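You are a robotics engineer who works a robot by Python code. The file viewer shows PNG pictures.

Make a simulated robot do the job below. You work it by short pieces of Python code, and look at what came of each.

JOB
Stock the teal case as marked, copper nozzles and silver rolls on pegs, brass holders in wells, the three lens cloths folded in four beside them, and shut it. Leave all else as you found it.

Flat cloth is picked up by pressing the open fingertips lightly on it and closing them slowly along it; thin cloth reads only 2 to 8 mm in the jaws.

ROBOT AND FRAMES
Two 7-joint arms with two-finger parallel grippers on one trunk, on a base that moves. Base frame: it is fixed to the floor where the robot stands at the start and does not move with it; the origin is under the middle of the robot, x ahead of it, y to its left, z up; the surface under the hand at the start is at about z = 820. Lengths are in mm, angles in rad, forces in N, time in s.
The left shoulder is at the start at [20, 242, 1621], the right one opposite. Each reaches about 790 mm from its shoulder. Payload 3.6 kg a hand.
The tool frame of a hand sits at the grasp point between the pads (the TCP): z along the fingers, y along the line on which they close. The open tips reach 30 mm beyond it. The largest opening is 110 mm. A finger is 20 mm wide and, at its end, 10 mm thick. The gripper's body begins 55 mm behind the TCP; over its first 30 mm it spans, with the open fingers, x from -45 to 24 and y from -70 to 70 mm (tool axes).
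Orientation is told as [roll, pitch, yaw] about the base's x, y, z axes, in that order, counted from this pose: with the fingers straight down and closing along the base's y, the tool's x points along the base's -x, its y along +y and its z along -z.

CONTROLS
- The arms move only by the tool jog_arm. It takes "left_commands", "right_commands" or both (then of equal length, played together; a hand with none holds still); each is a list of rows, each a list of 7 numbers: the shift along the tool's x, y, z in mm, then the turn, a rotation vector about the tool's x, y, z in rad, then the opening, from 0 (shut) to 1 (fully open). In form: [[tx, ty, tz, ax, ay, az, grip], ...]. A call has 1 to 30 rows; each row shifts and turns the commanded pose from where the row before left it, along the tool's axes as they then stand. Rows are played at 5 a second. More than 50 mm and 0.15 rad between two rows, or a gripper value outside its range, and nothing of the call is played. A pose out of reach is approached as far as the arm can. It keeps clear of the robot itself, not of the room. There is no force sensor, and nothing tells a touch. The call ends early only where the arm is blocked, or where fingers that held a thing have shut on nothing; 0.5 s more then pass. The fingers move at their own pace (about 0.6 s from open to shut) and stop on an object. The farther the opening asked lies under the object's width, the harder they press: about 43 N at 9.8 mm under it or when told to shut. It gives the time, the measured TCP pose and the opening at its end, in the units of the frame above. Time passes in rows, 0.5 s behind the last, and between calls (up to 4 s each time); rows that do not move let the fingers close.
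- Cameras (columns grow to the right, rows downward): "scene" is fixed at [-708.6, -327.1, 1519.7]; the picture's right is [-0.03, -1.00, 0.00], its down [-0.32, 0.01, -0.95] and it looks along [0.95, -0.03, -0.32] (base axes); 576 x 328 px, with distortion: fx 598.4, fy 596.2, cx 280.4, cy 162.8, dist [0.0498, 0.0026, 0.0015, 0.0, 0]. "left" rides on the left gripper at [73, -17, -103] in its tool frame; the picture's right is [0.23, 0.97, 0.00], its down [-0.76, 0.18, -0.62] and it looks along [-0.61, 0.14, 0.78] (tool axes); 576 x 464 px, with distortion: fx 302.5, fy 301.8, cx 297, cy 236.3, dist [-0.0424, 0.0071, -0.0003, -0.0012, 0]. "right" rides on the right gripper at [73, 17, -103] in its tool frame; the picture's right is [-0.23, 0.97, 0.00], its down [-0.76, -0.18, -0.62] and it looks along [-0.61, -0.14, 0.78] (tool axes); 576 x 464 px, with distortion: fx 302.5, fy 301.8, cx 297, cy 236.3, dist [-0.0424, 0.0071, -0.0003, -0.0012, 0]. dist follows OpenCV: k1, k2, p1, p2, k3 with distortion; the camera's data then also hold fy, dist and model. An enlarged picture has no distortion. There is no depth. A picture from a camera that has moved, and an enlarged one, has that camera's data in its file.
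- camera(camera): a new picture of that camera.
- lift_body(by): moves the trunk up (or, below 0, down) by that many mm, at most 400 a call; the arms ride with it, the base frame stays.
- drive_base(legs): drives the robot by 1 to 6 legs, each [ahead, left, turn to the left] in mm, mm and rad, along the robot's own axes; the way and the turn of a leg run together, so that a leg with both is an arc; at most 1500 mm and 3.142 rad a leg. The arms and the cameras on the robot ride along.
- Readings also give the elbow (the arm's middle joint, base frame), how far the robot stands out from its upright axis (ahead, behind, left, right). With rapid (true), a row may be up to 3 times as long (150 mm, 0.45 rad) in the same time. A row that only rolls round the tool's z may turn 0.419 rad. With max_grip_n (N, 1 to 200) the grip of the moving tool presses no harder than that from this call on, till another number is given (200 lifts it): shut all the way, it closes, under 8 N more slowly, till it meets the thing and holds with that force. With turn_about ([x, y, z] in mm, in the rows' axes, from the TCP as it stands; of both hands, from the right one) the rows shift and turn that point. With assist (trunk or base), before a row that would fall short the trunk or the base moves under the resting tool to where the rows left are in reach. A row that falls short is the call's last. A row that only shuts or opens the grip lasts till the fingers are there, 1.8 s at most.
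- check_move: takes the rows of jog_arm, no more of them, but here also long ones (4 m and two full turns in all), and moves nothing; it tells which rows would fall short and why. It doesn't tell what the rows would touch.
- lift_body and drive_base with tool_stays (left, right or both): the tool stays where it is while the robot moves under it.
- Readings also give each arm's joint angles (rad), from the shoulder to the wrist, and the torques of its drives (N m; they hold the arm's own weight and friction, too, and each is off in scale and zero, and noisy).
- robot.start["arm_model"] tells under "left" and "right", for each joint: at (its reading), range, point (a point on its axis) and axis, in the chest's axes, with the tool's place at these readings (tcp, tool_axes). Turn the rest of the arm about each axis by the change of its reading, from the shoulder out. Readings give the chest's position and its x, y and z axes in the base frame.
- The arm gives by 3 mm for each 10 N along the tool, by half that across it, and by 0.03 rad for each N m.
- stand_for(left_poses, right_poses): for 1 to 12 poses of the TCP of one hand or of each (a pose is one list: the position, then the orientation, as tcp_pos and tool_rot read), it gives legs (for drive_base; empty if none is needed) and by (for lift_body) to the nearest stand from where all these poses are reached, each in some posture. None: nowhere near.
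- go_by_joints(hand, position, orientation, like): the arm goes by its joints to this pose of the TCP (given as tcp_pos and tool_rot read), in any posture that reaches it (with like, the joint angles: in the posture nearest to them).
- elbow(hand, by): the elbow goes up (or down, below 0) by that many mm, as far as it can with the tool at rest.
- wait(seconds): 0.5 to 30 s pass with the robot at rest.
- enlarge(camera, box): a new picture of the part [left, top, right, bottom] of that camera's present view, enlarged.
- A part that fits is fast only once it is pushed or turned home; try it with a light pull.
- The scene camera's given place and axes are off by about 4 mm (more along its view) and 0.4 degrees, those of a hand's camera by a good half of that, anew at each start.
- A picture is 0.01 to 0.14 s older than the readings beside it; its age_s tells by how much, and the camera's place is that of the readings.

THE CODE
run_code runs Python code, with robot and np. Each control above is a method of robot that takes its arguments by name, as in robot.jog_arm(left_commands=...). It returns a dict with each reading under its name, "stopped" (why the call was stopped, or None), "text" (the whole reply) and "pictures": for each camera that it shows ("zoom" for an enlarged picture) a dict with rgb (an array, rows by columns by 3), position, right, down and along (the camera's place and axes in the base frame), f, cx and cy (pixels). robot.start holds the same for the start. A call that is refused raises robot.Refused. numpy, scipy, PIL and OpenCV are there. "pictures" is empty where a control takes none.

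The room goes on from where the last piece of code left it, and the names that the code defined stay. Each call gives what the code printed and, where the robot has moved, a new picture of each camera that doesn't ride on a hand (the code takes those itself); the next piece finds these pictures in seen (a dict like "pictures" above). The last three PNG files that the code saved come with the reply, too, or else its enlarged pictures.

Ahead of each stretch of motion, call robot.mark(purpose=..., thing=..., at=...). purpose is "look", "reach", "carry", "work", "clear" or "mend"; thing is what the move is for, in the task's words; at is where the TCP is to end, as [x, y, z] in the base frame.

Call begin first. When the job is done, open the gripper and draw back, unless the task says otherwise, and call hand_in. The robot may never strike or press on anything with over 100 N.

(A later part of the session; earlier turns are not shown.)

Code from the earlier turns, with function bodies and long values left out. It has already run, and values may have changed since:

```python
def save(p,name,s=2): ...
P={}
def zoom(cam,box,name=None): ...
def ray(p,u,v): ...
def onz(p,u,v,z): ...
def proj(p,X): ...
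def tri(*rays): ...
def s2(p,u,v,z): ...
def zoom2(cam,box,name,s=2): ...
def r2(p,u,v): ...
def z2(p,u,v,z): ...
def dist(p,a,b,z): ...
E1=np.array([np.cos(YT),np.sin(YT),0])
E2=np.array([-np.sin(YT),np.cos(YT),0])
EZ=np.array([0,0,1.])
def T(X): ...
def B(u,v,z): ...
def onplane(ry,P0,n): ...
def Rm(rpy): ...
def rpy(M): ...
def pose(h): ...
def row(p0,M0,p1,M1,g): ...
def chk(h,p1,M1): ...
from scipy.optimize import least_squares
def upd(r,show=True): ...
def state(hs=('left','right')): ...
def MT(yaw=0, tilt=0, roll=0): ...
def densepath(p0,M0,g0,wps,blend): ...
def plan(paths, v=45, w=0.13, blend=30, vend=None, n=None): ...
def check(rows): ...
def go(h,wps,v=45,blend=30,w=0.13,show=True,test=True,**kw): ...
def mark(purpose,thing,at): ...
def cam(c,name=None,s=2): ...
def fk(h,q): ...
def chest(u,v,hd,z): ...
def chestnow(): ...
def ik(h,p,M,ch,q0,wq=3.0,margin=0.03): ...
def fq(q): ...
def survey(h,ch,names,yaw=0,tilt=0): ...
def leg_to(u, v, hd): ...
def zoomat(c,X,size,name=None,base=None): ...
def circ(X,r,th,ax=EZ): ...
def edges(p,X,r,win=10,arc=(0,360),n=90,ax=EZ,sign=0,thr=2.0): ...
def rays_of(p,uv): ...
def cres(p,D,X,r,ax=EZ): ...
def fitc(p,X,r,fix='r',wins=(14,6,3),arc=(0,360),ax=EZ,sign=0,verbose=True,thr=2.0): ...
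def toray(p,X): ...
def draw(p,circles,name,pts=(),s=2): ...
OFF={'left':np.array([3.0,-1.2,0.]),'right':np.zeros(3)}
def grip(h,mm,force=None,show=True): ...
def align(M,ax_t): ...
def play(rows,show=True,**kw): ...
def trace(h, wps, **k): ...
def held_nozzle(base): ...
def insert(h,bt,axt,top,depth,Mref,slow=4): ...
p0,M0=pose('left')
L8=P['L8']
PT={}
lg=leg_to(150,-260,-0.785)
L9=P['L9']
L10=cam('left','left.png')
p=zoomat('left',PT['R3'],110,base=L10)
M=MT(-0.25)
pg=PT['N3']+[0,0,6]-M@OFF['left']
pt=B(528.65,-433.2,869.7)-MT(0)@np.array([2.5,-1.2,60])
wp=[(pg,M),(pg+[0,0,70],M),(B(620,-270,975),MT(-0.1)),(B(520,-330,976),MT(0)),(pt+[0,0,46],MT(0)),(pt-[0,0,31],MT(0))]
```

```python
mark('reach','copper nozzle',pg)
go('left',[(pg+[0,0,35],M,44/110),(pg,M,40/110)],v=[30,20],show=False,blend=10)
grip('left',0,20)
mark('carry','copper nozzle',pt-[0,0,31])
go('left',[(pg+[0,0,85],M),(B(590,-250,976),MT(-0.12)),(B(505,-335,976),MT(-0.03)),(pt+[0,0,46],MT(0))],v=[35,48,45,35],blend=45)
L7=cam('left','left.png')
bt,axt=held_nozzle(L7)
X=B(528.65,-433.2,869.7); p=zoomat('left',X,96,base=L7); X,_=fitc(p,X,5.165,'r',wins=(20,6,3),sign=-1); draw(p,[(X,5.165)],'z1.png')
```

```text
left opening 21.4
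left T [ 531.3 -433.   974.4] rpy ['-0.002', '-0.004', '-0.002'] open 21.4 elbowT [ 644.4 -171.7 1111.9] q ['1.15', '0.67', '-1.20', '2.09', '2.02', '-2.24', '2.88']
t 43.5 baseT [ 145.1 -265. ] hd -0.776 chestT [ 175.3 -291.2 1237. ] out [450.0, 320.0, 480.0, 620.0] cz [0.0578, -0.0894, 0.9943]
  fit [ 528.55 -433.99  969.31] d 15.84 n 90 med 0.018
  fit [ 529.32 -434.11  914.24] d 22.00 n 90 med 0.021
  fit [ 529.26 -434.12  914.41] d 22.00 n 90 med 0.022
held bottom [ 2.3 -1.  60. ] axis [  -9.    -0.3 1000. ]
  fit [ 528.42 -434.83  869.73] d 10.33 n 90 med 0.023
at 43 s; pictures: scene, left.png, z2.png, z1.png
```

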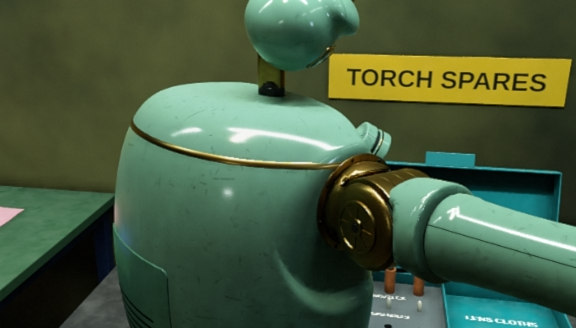

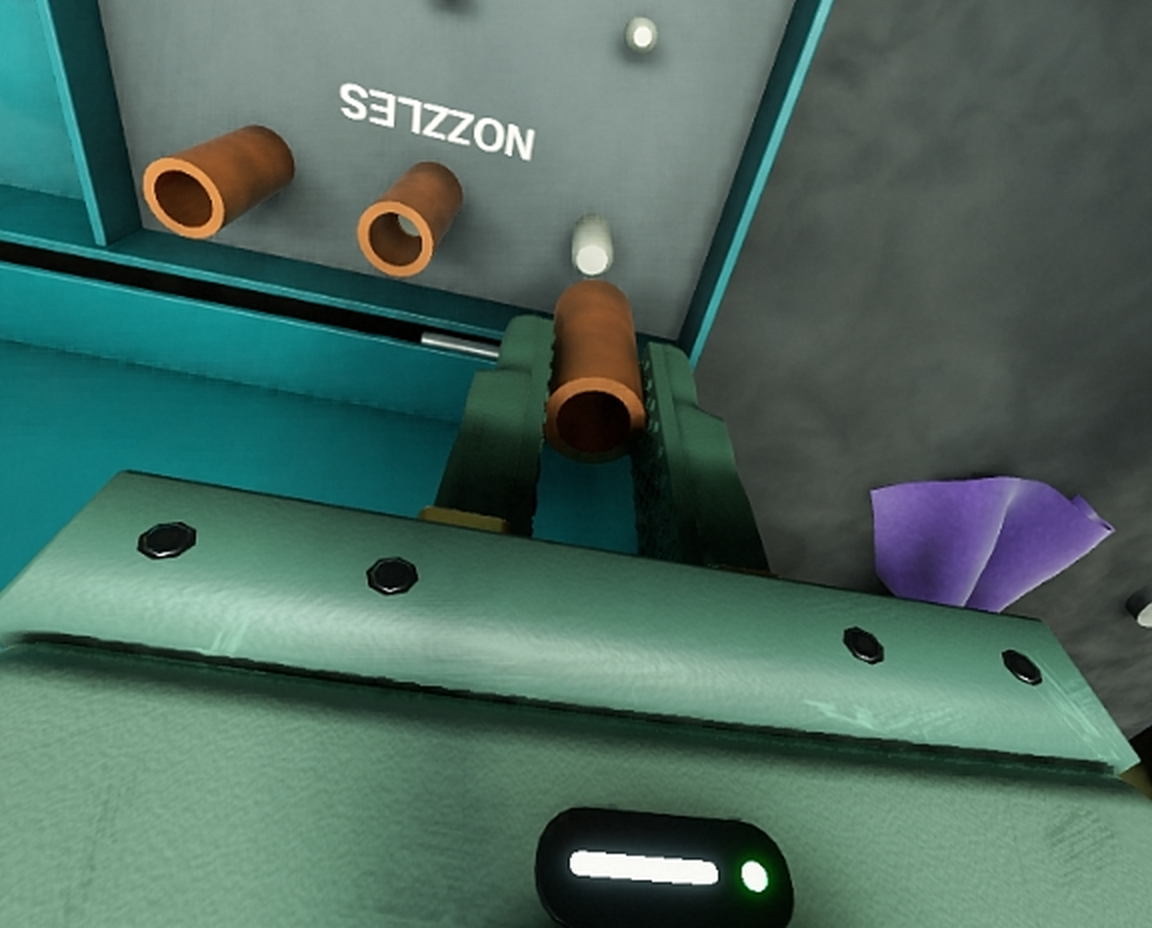

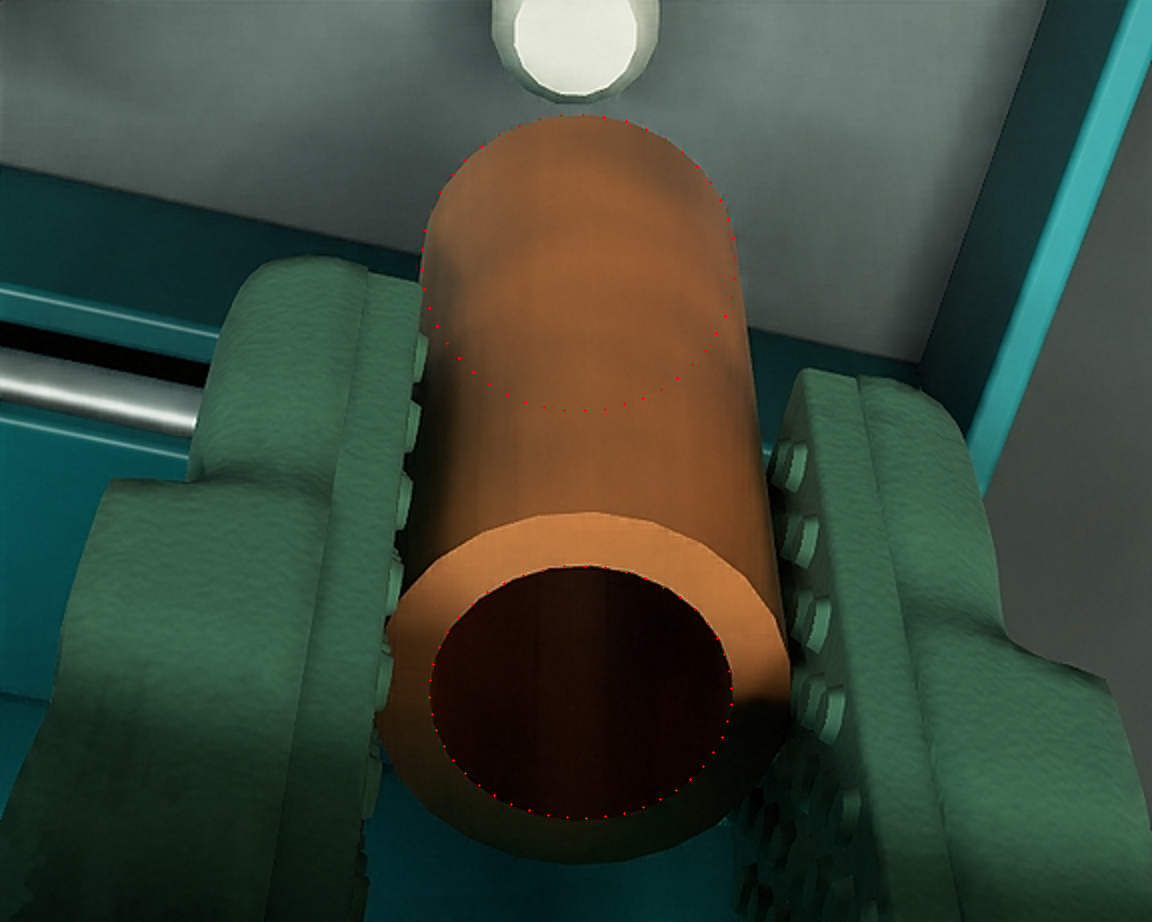

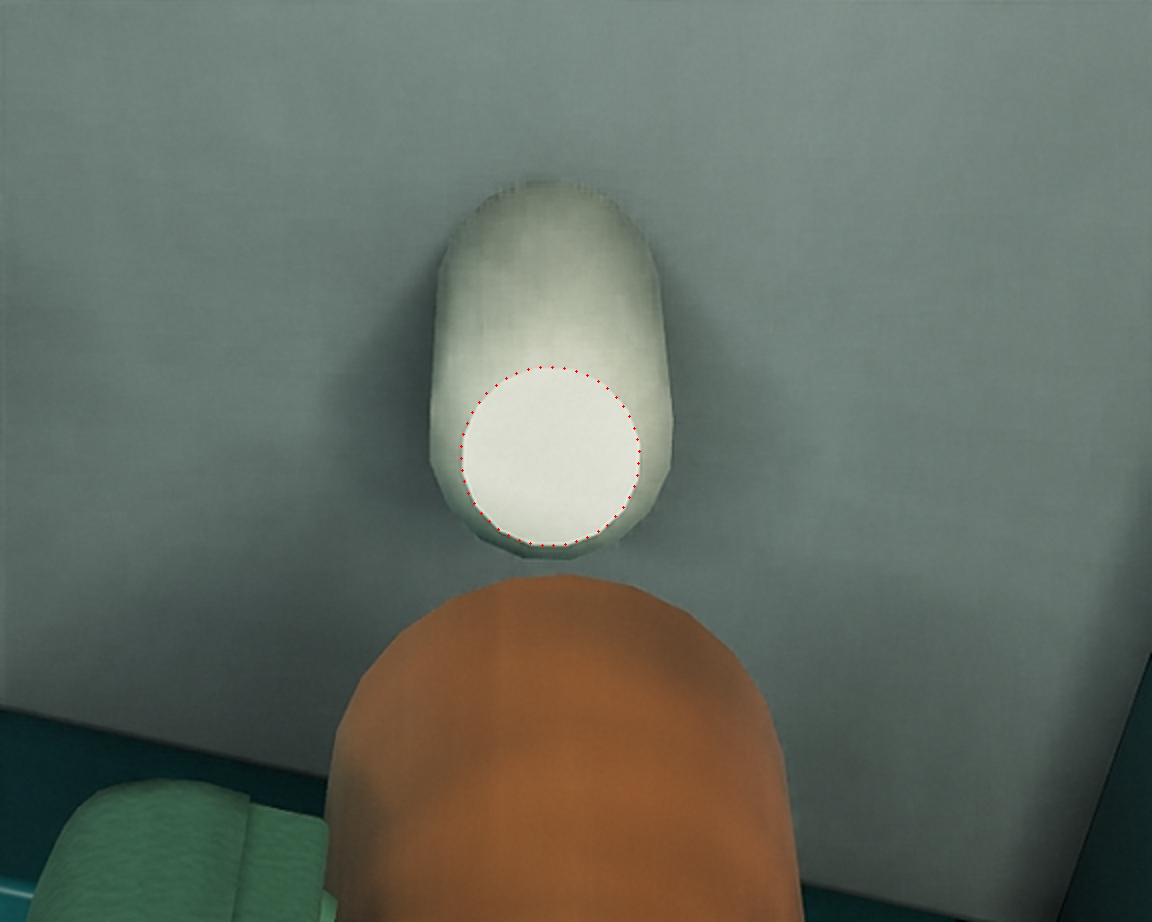

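```python
Xr=B(463.6,-434.8,861); p=zoomat('left',Xr,96,base=L7); Xr,_=fitc(p,Xr,2.5,'z',wins=(12,4,3),sign=-1)
insert('left',bt,axt,X+B(0.15,0,0),31,MT(0))
p0,M0=pose('left')
p=zoomat('left',p0-[0,0,25],150,'z1.png'); X,_=fitc(p,p0+M0@np.array([2.8,-1.2,5]),7.92,'r',wins=(8,4,3),arc=(90,270)); print(M0.T@(X-p0))
M=MT(0); pg=PT['R1']+[0,0,20]-M@OFF['left']
trace('left',[(p0+[0,0,55],M),(B(515,-330,965),M),(B(600,-150,950),M),(pg+[0,0,60],M),(pg,M),(B(466,-553,930),MT(-0.25)),(B(466,-553,870),MT(-0.25)),(B(466,-433,930),MT(-0.25)),(B(466,-433,870),MT(-0.25))])
```

```text
fit [ 463.38 -434.49  861.  ] d 5.02 n 90 med 0.012
left T [ 531.6 -433.6  898.9] rpy ['0.005', '0.005', '0.009'] open 21.4 elbowT [ 618.1 -159.2 1061.2] q ['0.93', '0.63', '-1.16', '1.98', '1.75', '-2.14', '2.71']
t 45.5 baseT [ 145.1 -265. ] hd -0.776 chestT [ 175.2 -291.1 1237.3] out [450.0, 320.0, 480.0, 620.0] cz [0.0576, -0.0892, 0.9943]
part bottom [ 529.  -434.3  838.9] aim [ 528.6 -434.8  838.7]
  fit [ 528.45 -434.9   894.09] d 15.84 n 89 med 0.018
[ 3.1 -1.3  4.8]
   [ 531.6 -433.6  953.9] [1.09 0.66 -1.19 2.06 1.94 -2.21 2.83] err 0 [ 638.5 -168.4 1098.3]
   [ 515. -330.  965.] [1.00 0.97 -1.16 2.43 1.94 -2.15 2.88] err 0 [ 644.2  -73.4 1119.7]
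   [ 600. -150.  950.] [1.04 1.79 -1.43 2.45 1.66 -1.38 1.90] err 0 [ 557.2  109.  1261.4]
   [685.4  -0.2 910.5] [1.13 1.98 -1.71 1.99 1.78 -1.05 1.08] err 0 [ 508.3  139.2 1281.9]
   [685.4  -0.2 850.5] [1.10 1.84 -1.85 1.88 1.66 -0.84 1.07] err 0 [ 539.8  122.5 1258.4]
   [ 466. -553.  930.] [1.68 0.21 -1.95 1.66 1.95 -1.42 2.38] err 0 [ 607.2 -323.4 1225.9]
   [ 466. -553.  870.] [1.55 0.18 -1.99 1.56 1.82 -1.34 2.34] err 0 [ 598.5 -328.1 1185.1]
   [ 466. -433.  930.] [1.74 0.49 -2.05 2.14 1.75 -1.38 2.60] err 0 [ 651.4 -245.1 1238.9]
   [ 466. -433.  870.] [1.59 0.46 -2.09 2.04 1.59 -1.32 2.58] err 0 [ 646.2 -251.  1195. ]
at 45 s; pictures: scene, z1.png
```

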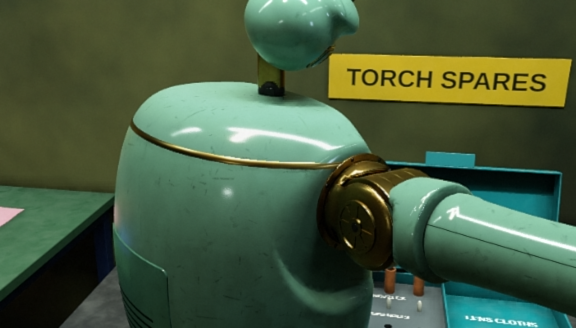

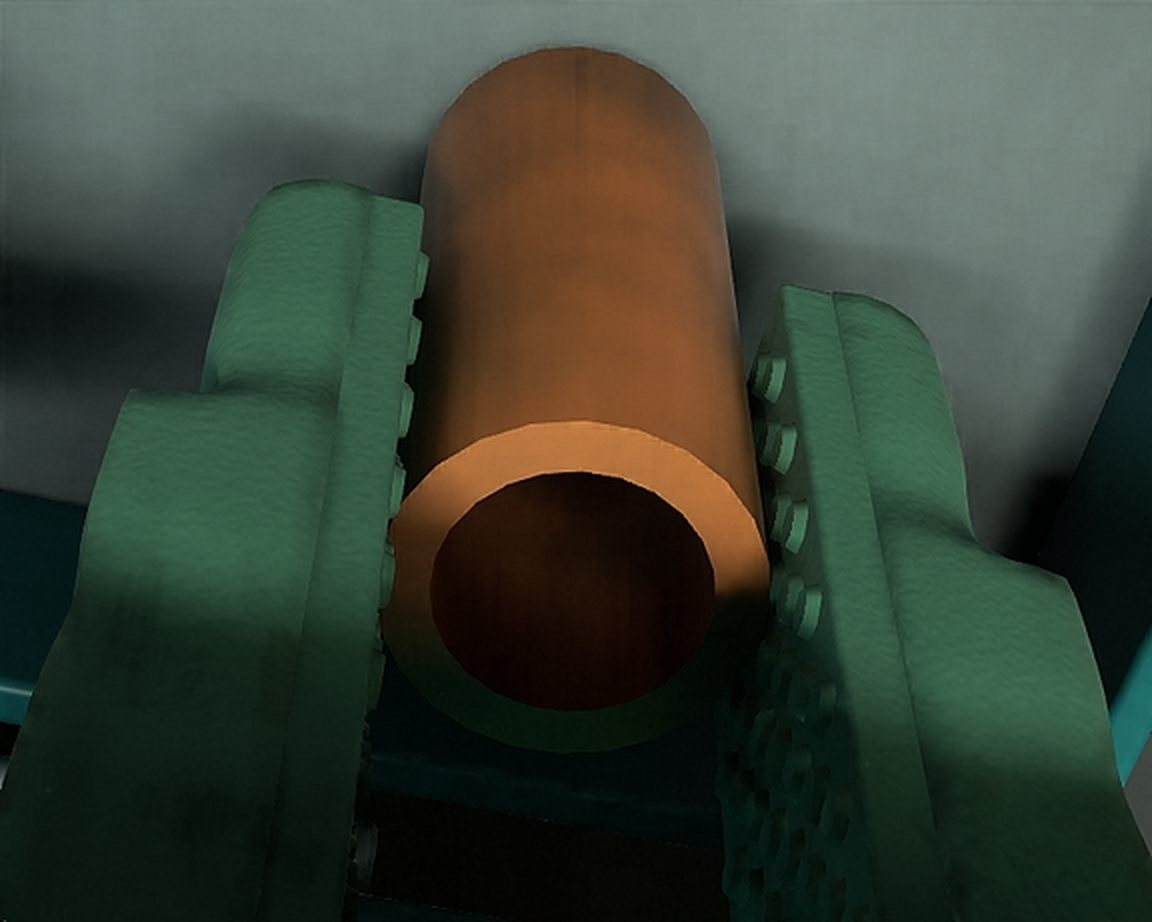

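```python
p0,M0=pose('left')
mark('clear','copper nozzle',p0+[0,0,55])
grip('left',40,show=False)
def roll_grasp(X,M,tilt):
    # pad centre 5 mm up from the tip sits on the roll's axis
    zc=X[2]-12+2.0+10*np.sin(tilt)+4*np.cos(tilt)
    return np.r_[X[:2],zc]-M@(OFF['left']+[0,0,25.5])
M=MT(-0.45,0.17); pg=roll_grasp(PT['R3'],M,0.17); print(T(pg))
mark('reach','silver roll',pg)
wp=[(p0+[0,0,58],MT(0),40/110),(B(520,-340,960),MT(-0.05),44/110),(B(600,-255,960),MT(-0.2,0.04),50/110),(B(730,-275,950),MT(-0.35,0.12),56/110),(pg+[0,0,55],M,56/110)]
print(check(plan({'left':wp+[(pg,M)]})))
go('left',wp,v=[28,45,48,48,40],blend=40)
L7=cam('left','left.png')
p=zoomat('left',PT['R3'],120,base=L7); X,_=fitc(p,PT['R3'],17,'r'); fitc(p,X,5.13,'z',sign=1); draw(p,[(X,17),(X-[0,0,12],17)],'z1.png')
```

```text
[ 853.9 -371.1  853.6]
every row is in reach
left T [ 853.8 -371.9  906.9] rpy ['-0.002', '-0.167', '-0.454'] open 56.4 elbowT [ 642.3 -134.2 1099.9] q ['1.00', '0.75', '-0.80', '1.14', '1.49', '-1.75', '1.06']
t 49.4 baseT [ 145.1 -265. ] hd -0.776 chestT [ 175.3 -291.1 1237.2] out [620.0, 320.0, 520.0, 620.0] cz [0.0577, -0.0892, 0.9943]
  fit [ 855.7  -372.67  831.14] d 34.00 n 90 med 0.037
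  fit [ 855.71 -372.66  831.14] d 10.26 n 90 med 0.013
at 49 s; pictures: scene, left.png, z1.png
```

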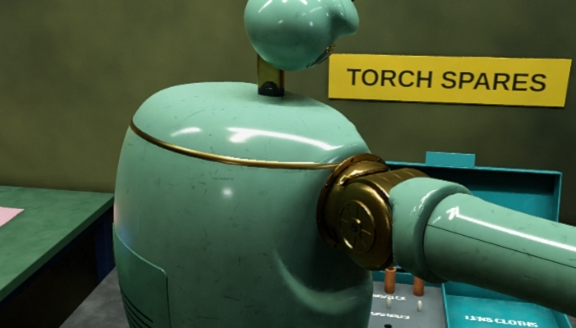

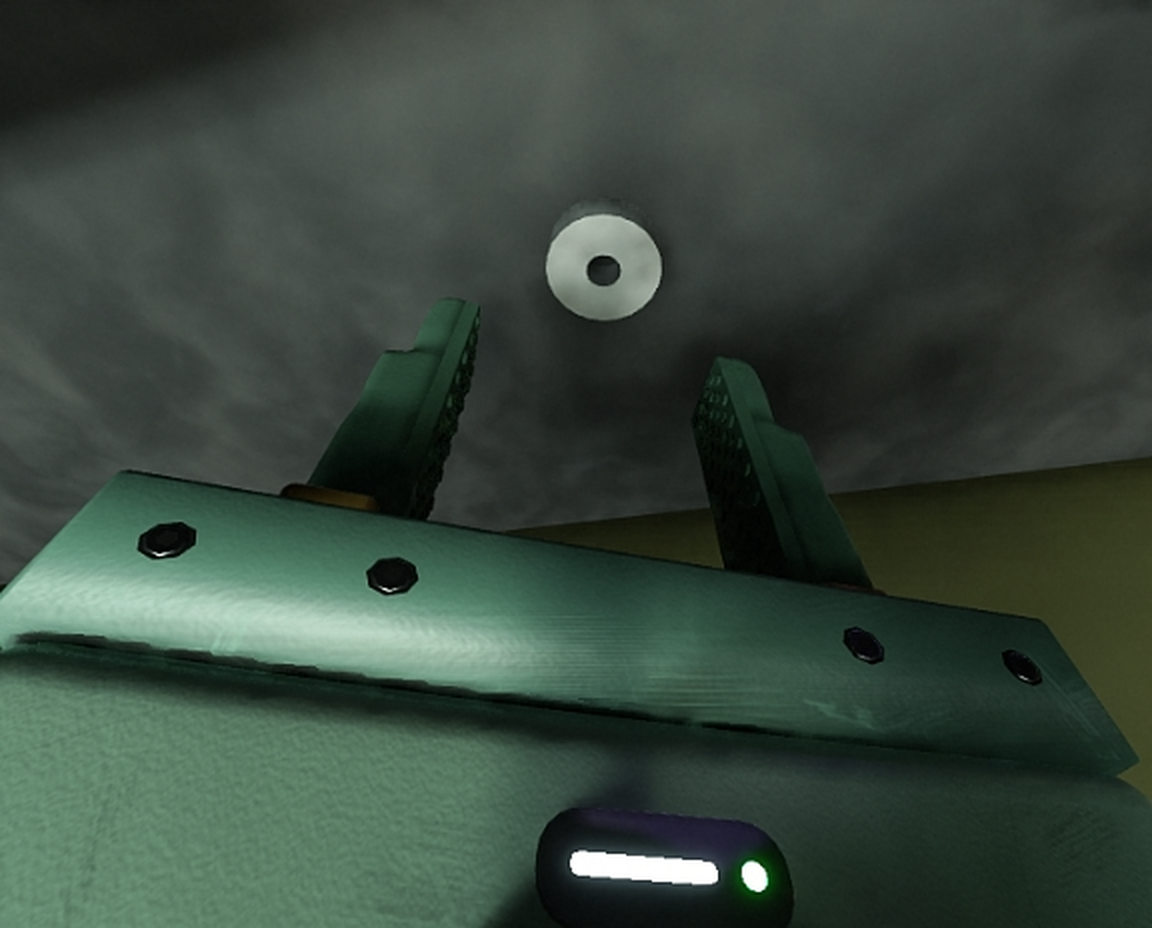

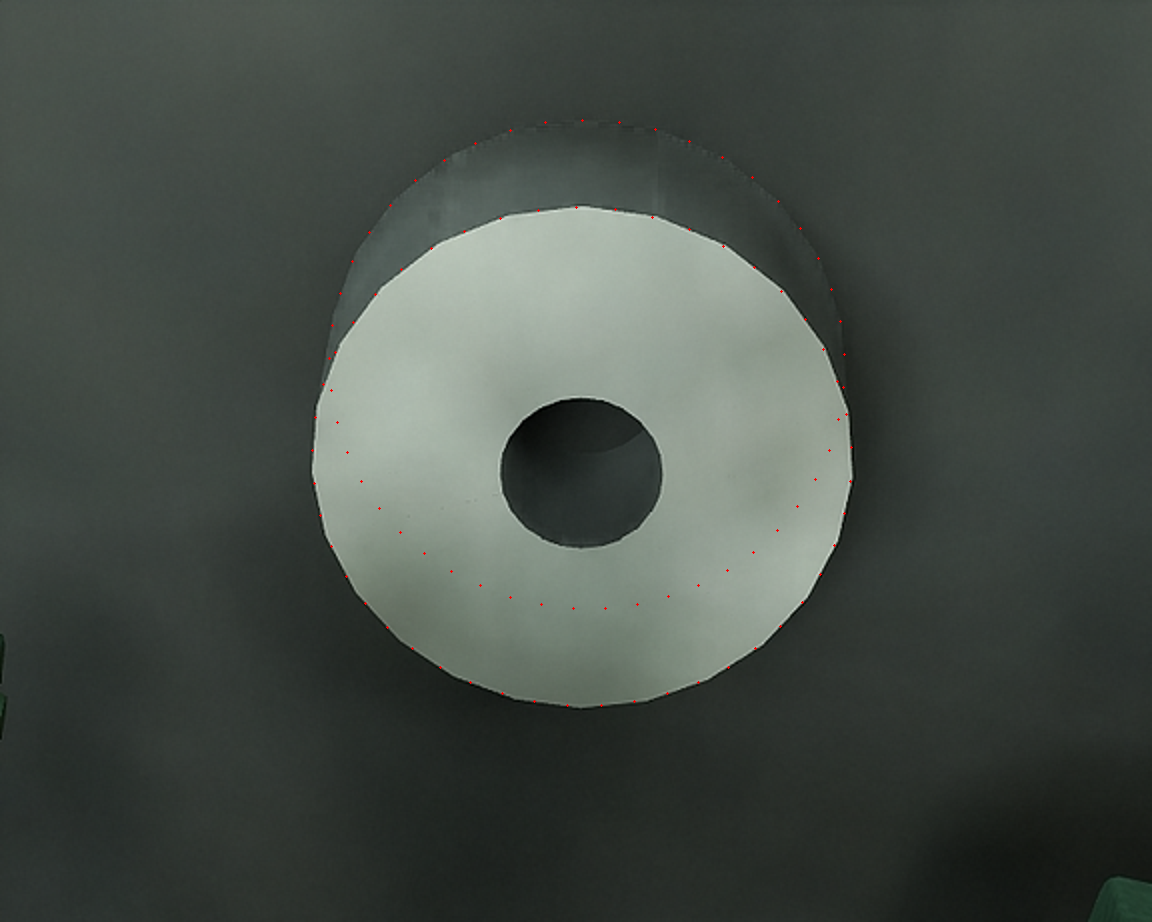

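```python
pg=roll_grasp(X,M,0.17)
go('left',[(pg+[0,0,12],M,52/110),(pg,M,50/110)],v=[22,10],blend=3)
p0,M0=pose('left'); tt=M0.T@(X-p0); at_=M0.T@(-EZ)
grip('left',0,20)
Mc=MT(-0.25,0.17); RP={1:B(463.5,-434.6,861),2:B(463.4,-494.6,861),3:B(463.3,-554.6,861)}
ph=RP[3]+[0,0,38+12]-Mc@tt
mark('carry','silver roll',ph-[0,0,60])
go('left',[(pg+[0,0,70],M),(B(730,-275,940),MT(-0.38,0.17)),(B(600,-255,945),MT(-0.3,0.17)),(B(475,-370,940),Mc),(ph,Mc)],v=[30,48,48,48,45],blend=40)
def held_roll(base,tt,at_):
    p0,M0=pose('left'); Xt=p0+M0@tt; ax=-M0@at_; pn=zoomat('left',Xt,130,base=base)
    Xi,_=fitc(pn,Xt,5.13,'r',wins=(14,5,3),ax=ax,sign=1)
    uv=np.vstack([edges(pn,Xi,17,5,(130,230),40,ax,-1),edges(pn,Xi,17,5,(-40,40),40,ax,-1)]); ui=edges(pn,Xi,5.13,3,(0,360),60,ax,1)
    Do,Di=rays_of(pn,uv),rays_of(pn,ui)
    def axf(x): a=ax+x[3]*E1+x[4]*E2; return a/np.linalg.norm(a)
    s=least_squares(lambda x:np.r_[cres(pn,Do,x[:3],17,axf(x)),cres(pn,Di,x[:3],5.13,axf(x)),x[3:]*3],np.r_[Xi,0,0],loss='cauchy',f_scale=0.1)
    Xi=s.x[:3]; a=axf(s.x); print('  roll top',T(Xi),'axis',T(a)*1000,'moved in hand',M0.T@(Xi-p0)-tt,'med %.3f'%np.median(np.abs(s.fun)))
    draw(pn,[(Xi,5.13,a),(Xi,17,a),(Xi-12*a,17,a)],'z2.png')
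    return M0.T@(Xi-12*a-p0),M0.T@(-a)
L7=cam('left','left.png')
bt,axt=held_roll(L7,tt,at_)
def rollpeg(i,base):
    p=zoomat('left',RP[i],96,base=base); X,_=fitc(p,RP[i],2.51,'z',wins=(14,5,3),sign=-1); X2,_=fitc(p,X,2.51,'r',wins=(4,3),sign=-1); draw(p,[(X,2.51)],'z1.png'); return X
X=rollpeg(3,L7)
```

```text
left T [ 855.7 -372.6  853.4] rpy ['0.002', '-0.171', '-0.445'] open 50.4 elbowT [ 631.7 -147.9 1083.1] q ['0.96', '0.68', '-0.81', '1.00', '1.38', '-1.59', '0.95']
t 50.7 baseT [ 145.1 -265. ] hd -0.776 chestT [ 175.1 -291.1 1237.3] out [620.0, 320.0, 500.0, 620.0] cz [0.0576, -0.0892, 0.9943]
left opening 33.4
left T [ 463.8 -555.8  933.9] rpy ['0.000', '-0.167', '-0.248'] open 33.1 elbowT [ 573. -298. 1078.] q ['1.12', '0.19', '-1.30', '1.72', '1.73', '-2.31', '2.74']
t 56.3 baseT [ 145.1 -265. ] hd -0.776 chestT [ 175.2 -291.1 1237.4] out [470.0, 320.0, 330.0, 620.0] cz [0.0577, -0.0892, 0.9943]
  fit [ 463.58 -556.78  912.04] d 10.26 n 86 med 0.016
  roll top [ 463.9 -556.8  911.7] axis [ -9.9   4.1 999.9] moved in hand [-0.5 -0.8  0.1] med 0.043
  fit [ 462.84 -553.61  861.  ] d 5.21 n 70 med 0.048
  fit [ 459.51 -553.51  867.04] d 5.02 n 73 med 0.048
at 56 s; pictures: scene, left.png, z2.png, z1.png
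```

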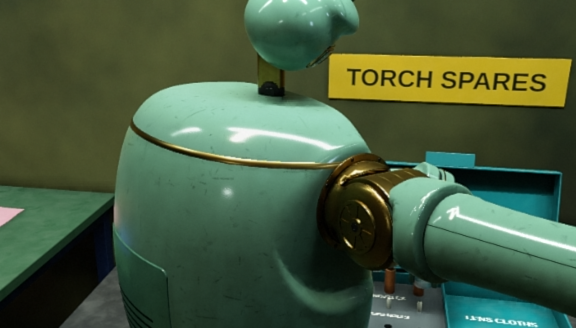

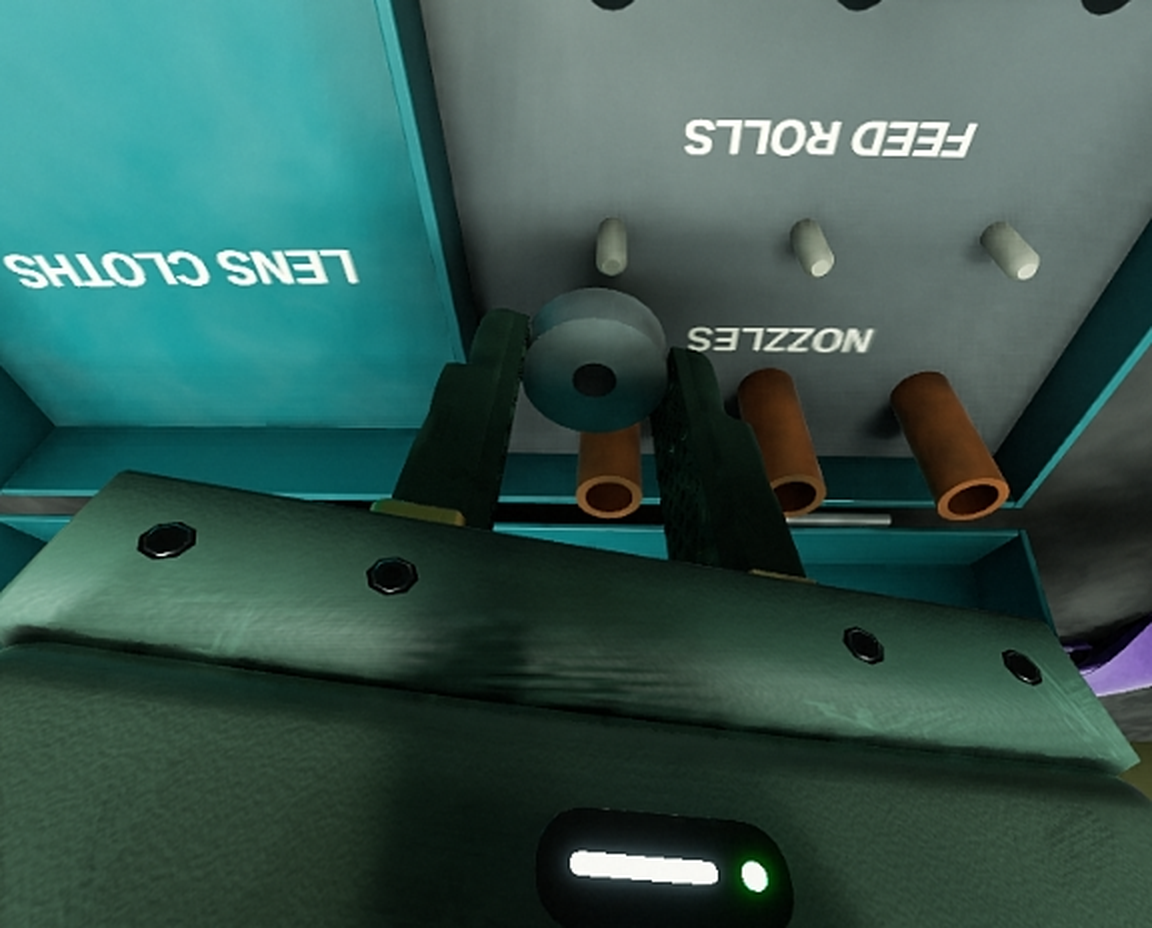

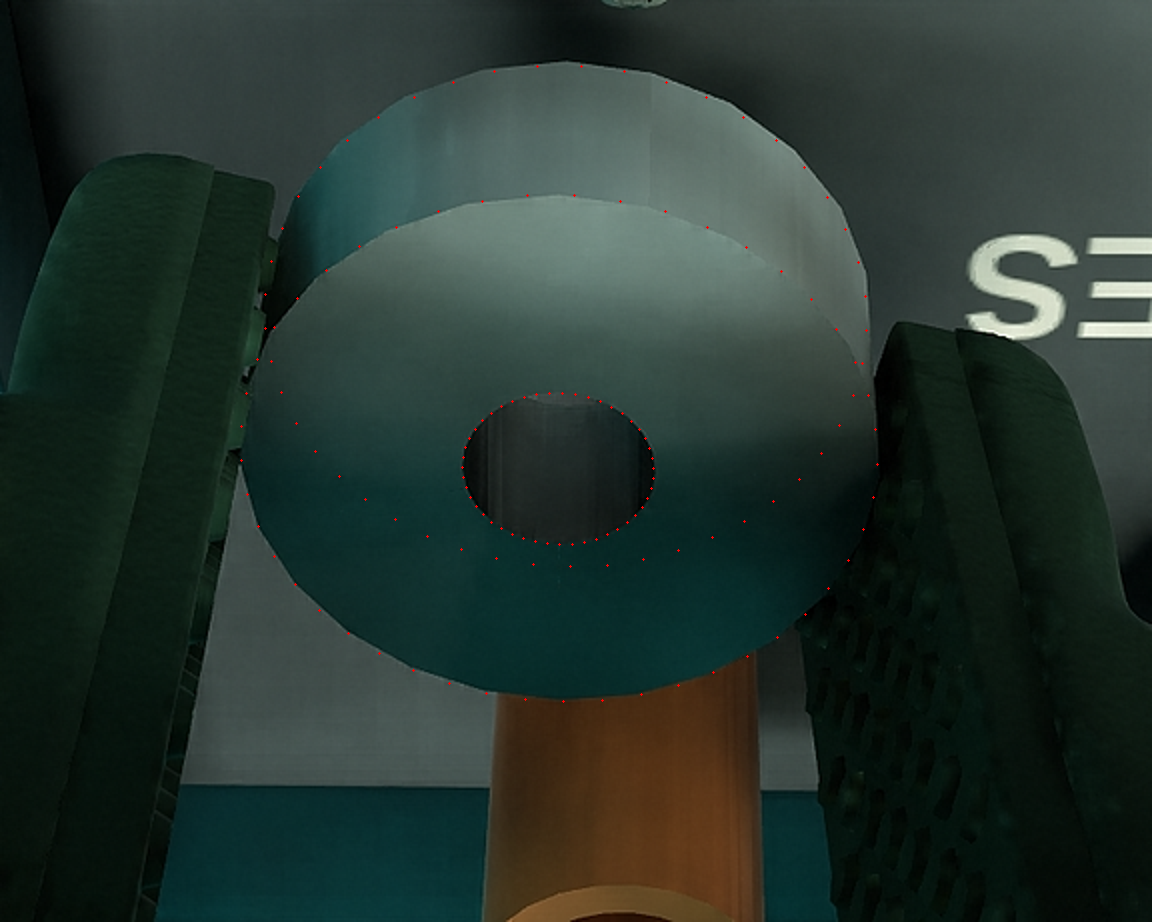

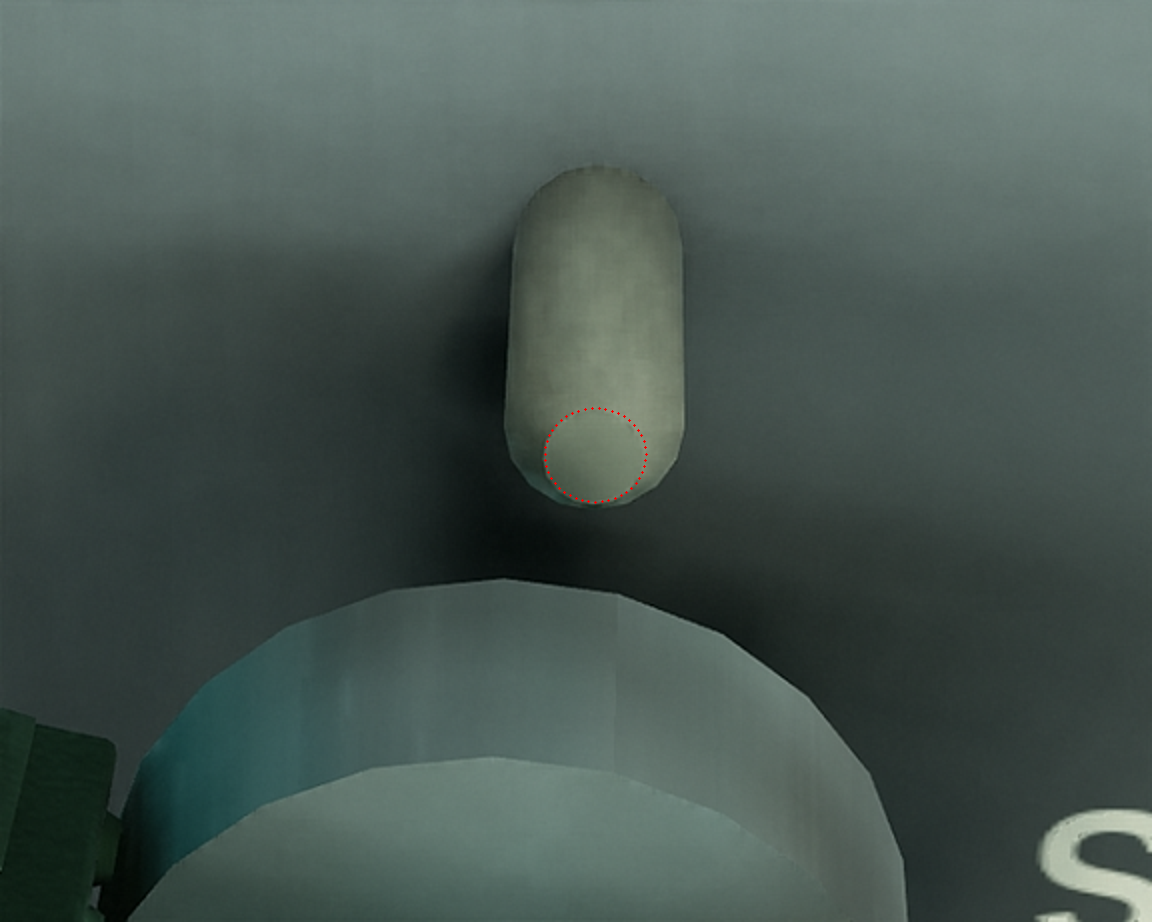

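```python
X3=X
X1=rollpeg(1,L7); X2=rollpeg(2,L7); print(np.linalg.norm(X1-X3),np.linalg.norm(X1-X2))
for v in (-554,-434):
    Xn=B(528.3,v,894); p=zoomat('left',Xn,110,base=L7); fitc(p,Xn,7.92,'r',wins=(14,5,3),sign=1)
```

```text
fit [ 462.92 -434.1   861.  ] d 4.96 n 89 med 0.012
  fit [ 463.95 -432.74  859.13] d 5.02 n 89 med 0.013
  fit [ 462.91 -493.73  861.  ] d 4.99 n 89 med 0.013
  fit [ 463.38 -493.43  860.15] d 5.02 n 89 med 0.012
119.516371392818 59.63131149886532
  fit [ 528.59 -553.97  893.1 ] d 15.84 n 90 med 0.027
  fit [ 529.07 -432.88  891.52] d 15.84 n 90 med 0.034
at 56 s; pictures: z1.png
```

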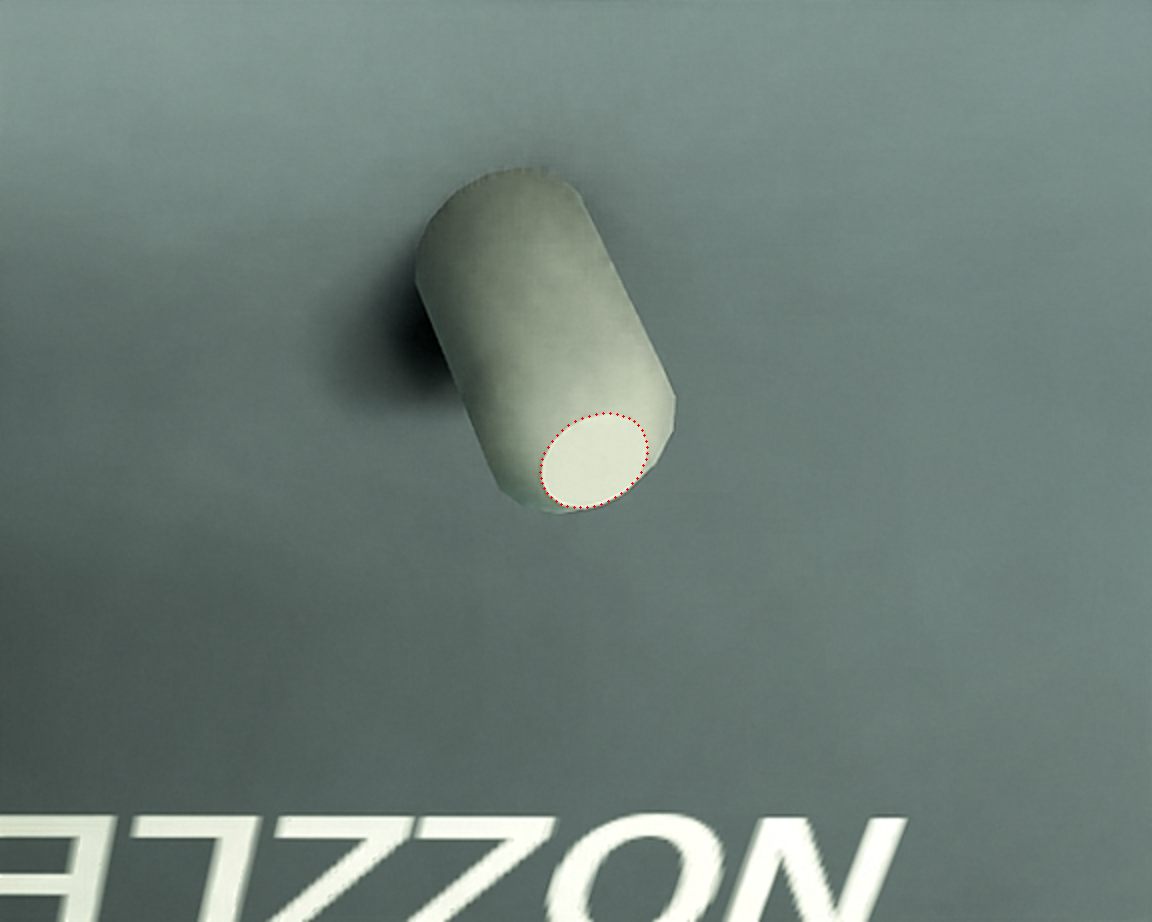

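```python
insert('left',bt,axt,B(463.2,-553.65,860.4),22,Mc)
L7=cam('left','left.png')
p0,M0=pose('left'); held_roll(L7,bt-12*axt,axt)
```

```text
left T [ 463.4 -553.   873.5] rpy ['0.000', '-0.159', '-0.246'] open 33.4 elbowT [ 555.1 -282.6 1042.9] q ['0.99', '0.19', '-1.30', '1.63', '1.49', '-2.16', '2.57']
t 58.2 baseT [ 145.1 -265. ] hd -0.776 chestT [ 175.1 -291.2 1237.4] out [470.0, 320.0, 330.0, 620.0] cz [0.0575, -0.0892, 0.9943]
part bottom [ 463.4 -553.9  839.3] aim [ 463.2 -553.6  838.4]
  fit [ 462.8  -553.82  851.83] d 10.26 n 60 med 0.018
  roll top [ 463.  -553.8  851.6] axis [ 15.1  -1.1 999.9] moved in hand [ 0.3 -0.  -0.3] med 0.028
at 58 s; pictures: scene, left.png, z2.png
```

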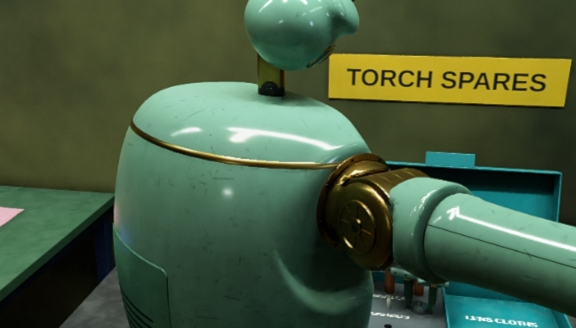

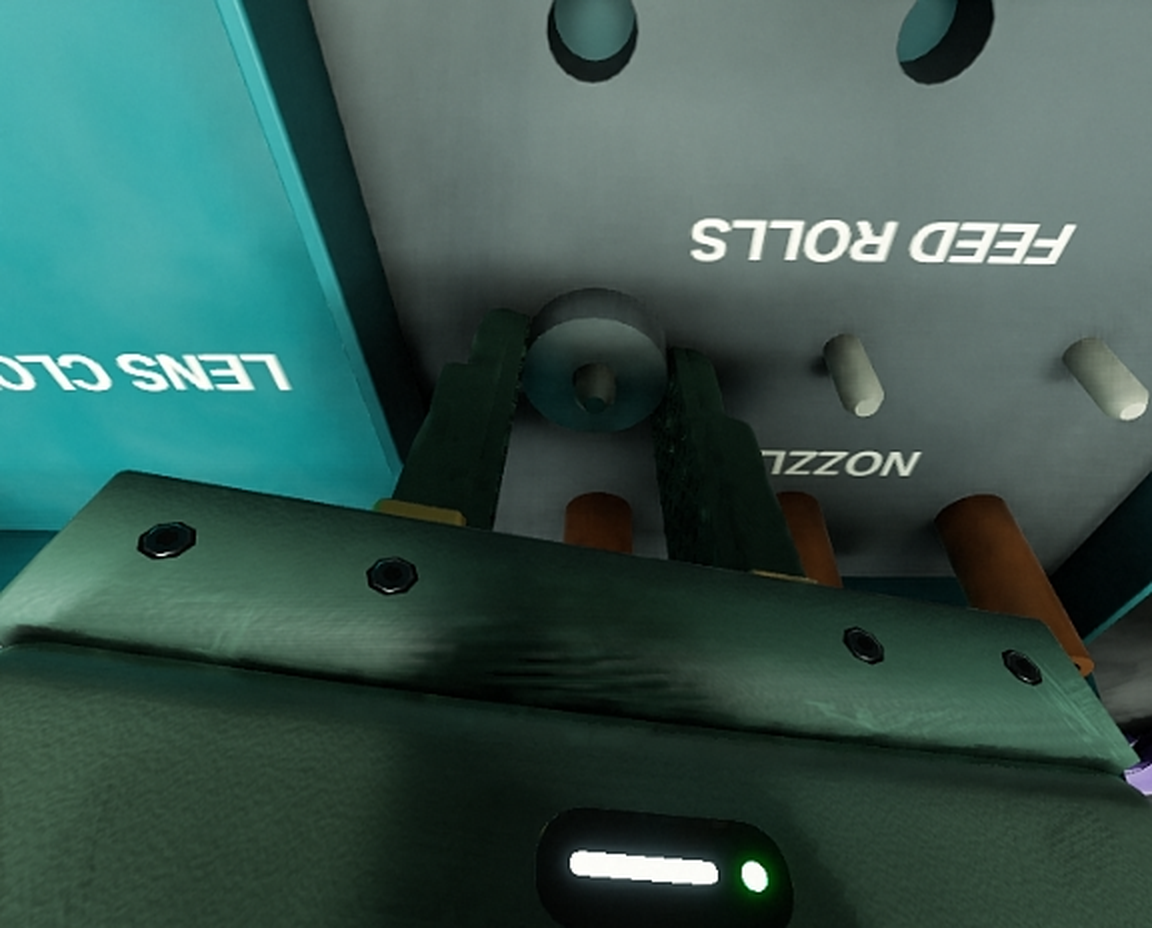

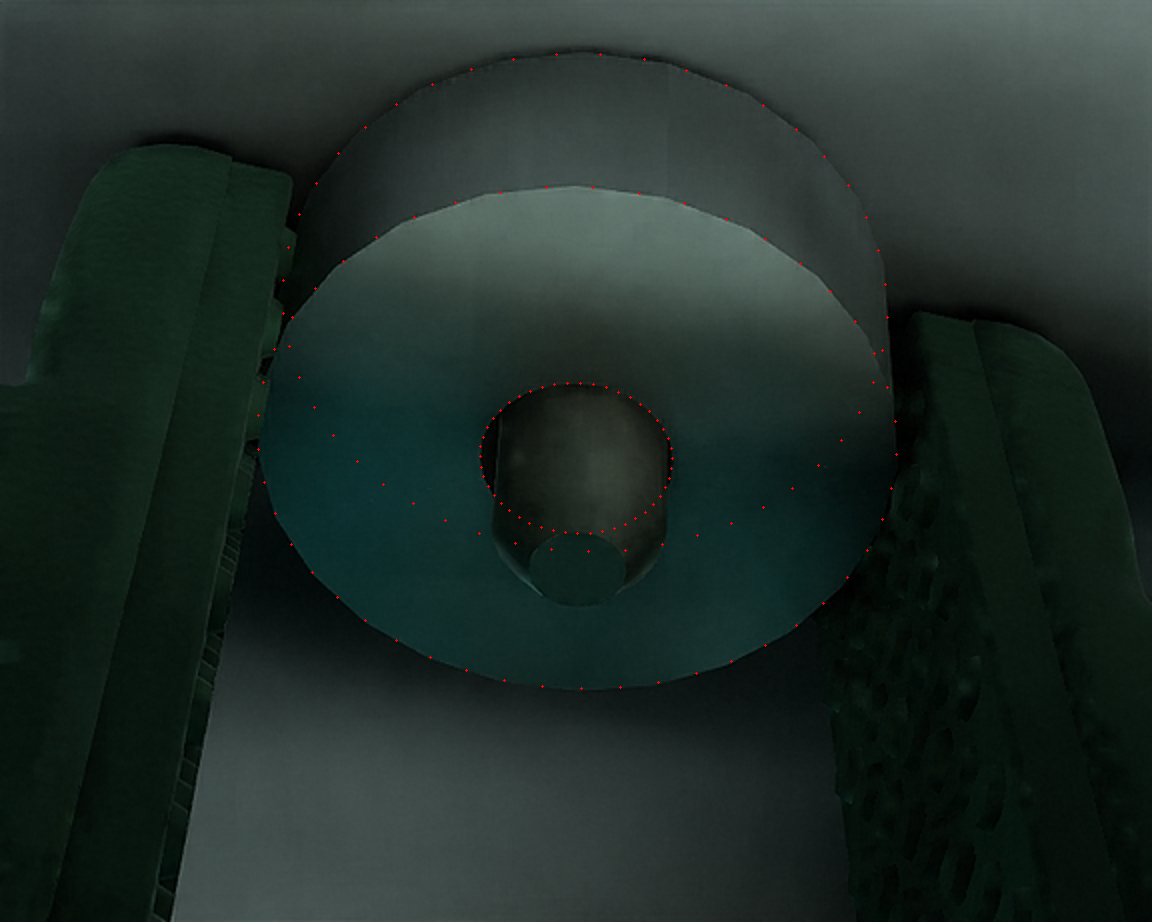

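```python
p0,M0=pose('left')
mark('clear','silver roll',p0+[0,0,55])
grip('left',44,show=False)
M=MT(-0.62); pg=roll_grasp(PT['R2'],M,0); print(T(pg))
mark('reach','silver roll',pg)
wp=[(p0+[0,0,62],Mc,44/110),(B(478,-375,942),MT(-0.25,0.1),48/110),(B(600,-255,940),MT(-0.4,0.04),54/110),(B(740,-280,915),MT(-0.55),56/110),(pg+[0,0,48],M,56/110)]
print(check(plan({'left':wp+[(pg,M)]})))
go('left',wp,v=[28,48,48,48,35],blend=40)
L7=cam('left','left.png')
p=zoomat('left',PT['R2'],130,base=L7); X,_=fitc(p,PT['R2'],17,'r',wins=(25,8,3),sign=-1); draw(p,[(X,17),(X-[0,0,12],17)],'z1.png')
```

```text
[ 748.1 -371.5  850.5]
every row is in reach
left T [ 749.  -371.7  898. ] rpy ['-0.002', '0.003', '-0.616'] open 54.3 elbowT [ 638.7 -104.3 1098.1] q ['0.95', '0.84', '-0.93', '1.49', '1.74', '-1.93', '1.28']
t 62.3 baseT [ 145.1 -265. ] hd -0.776 chestT [ 175.1 -291.  1237.7] out [560.0, 320.0, 540.0, 620.0] cz [0.0575, -0.089, 0.9944]
  fit [ 740.93 -370.61  831.69] d 34.00 n 90 med 0.034
at 62 s; pictures: scene, left.png, z1.png
```

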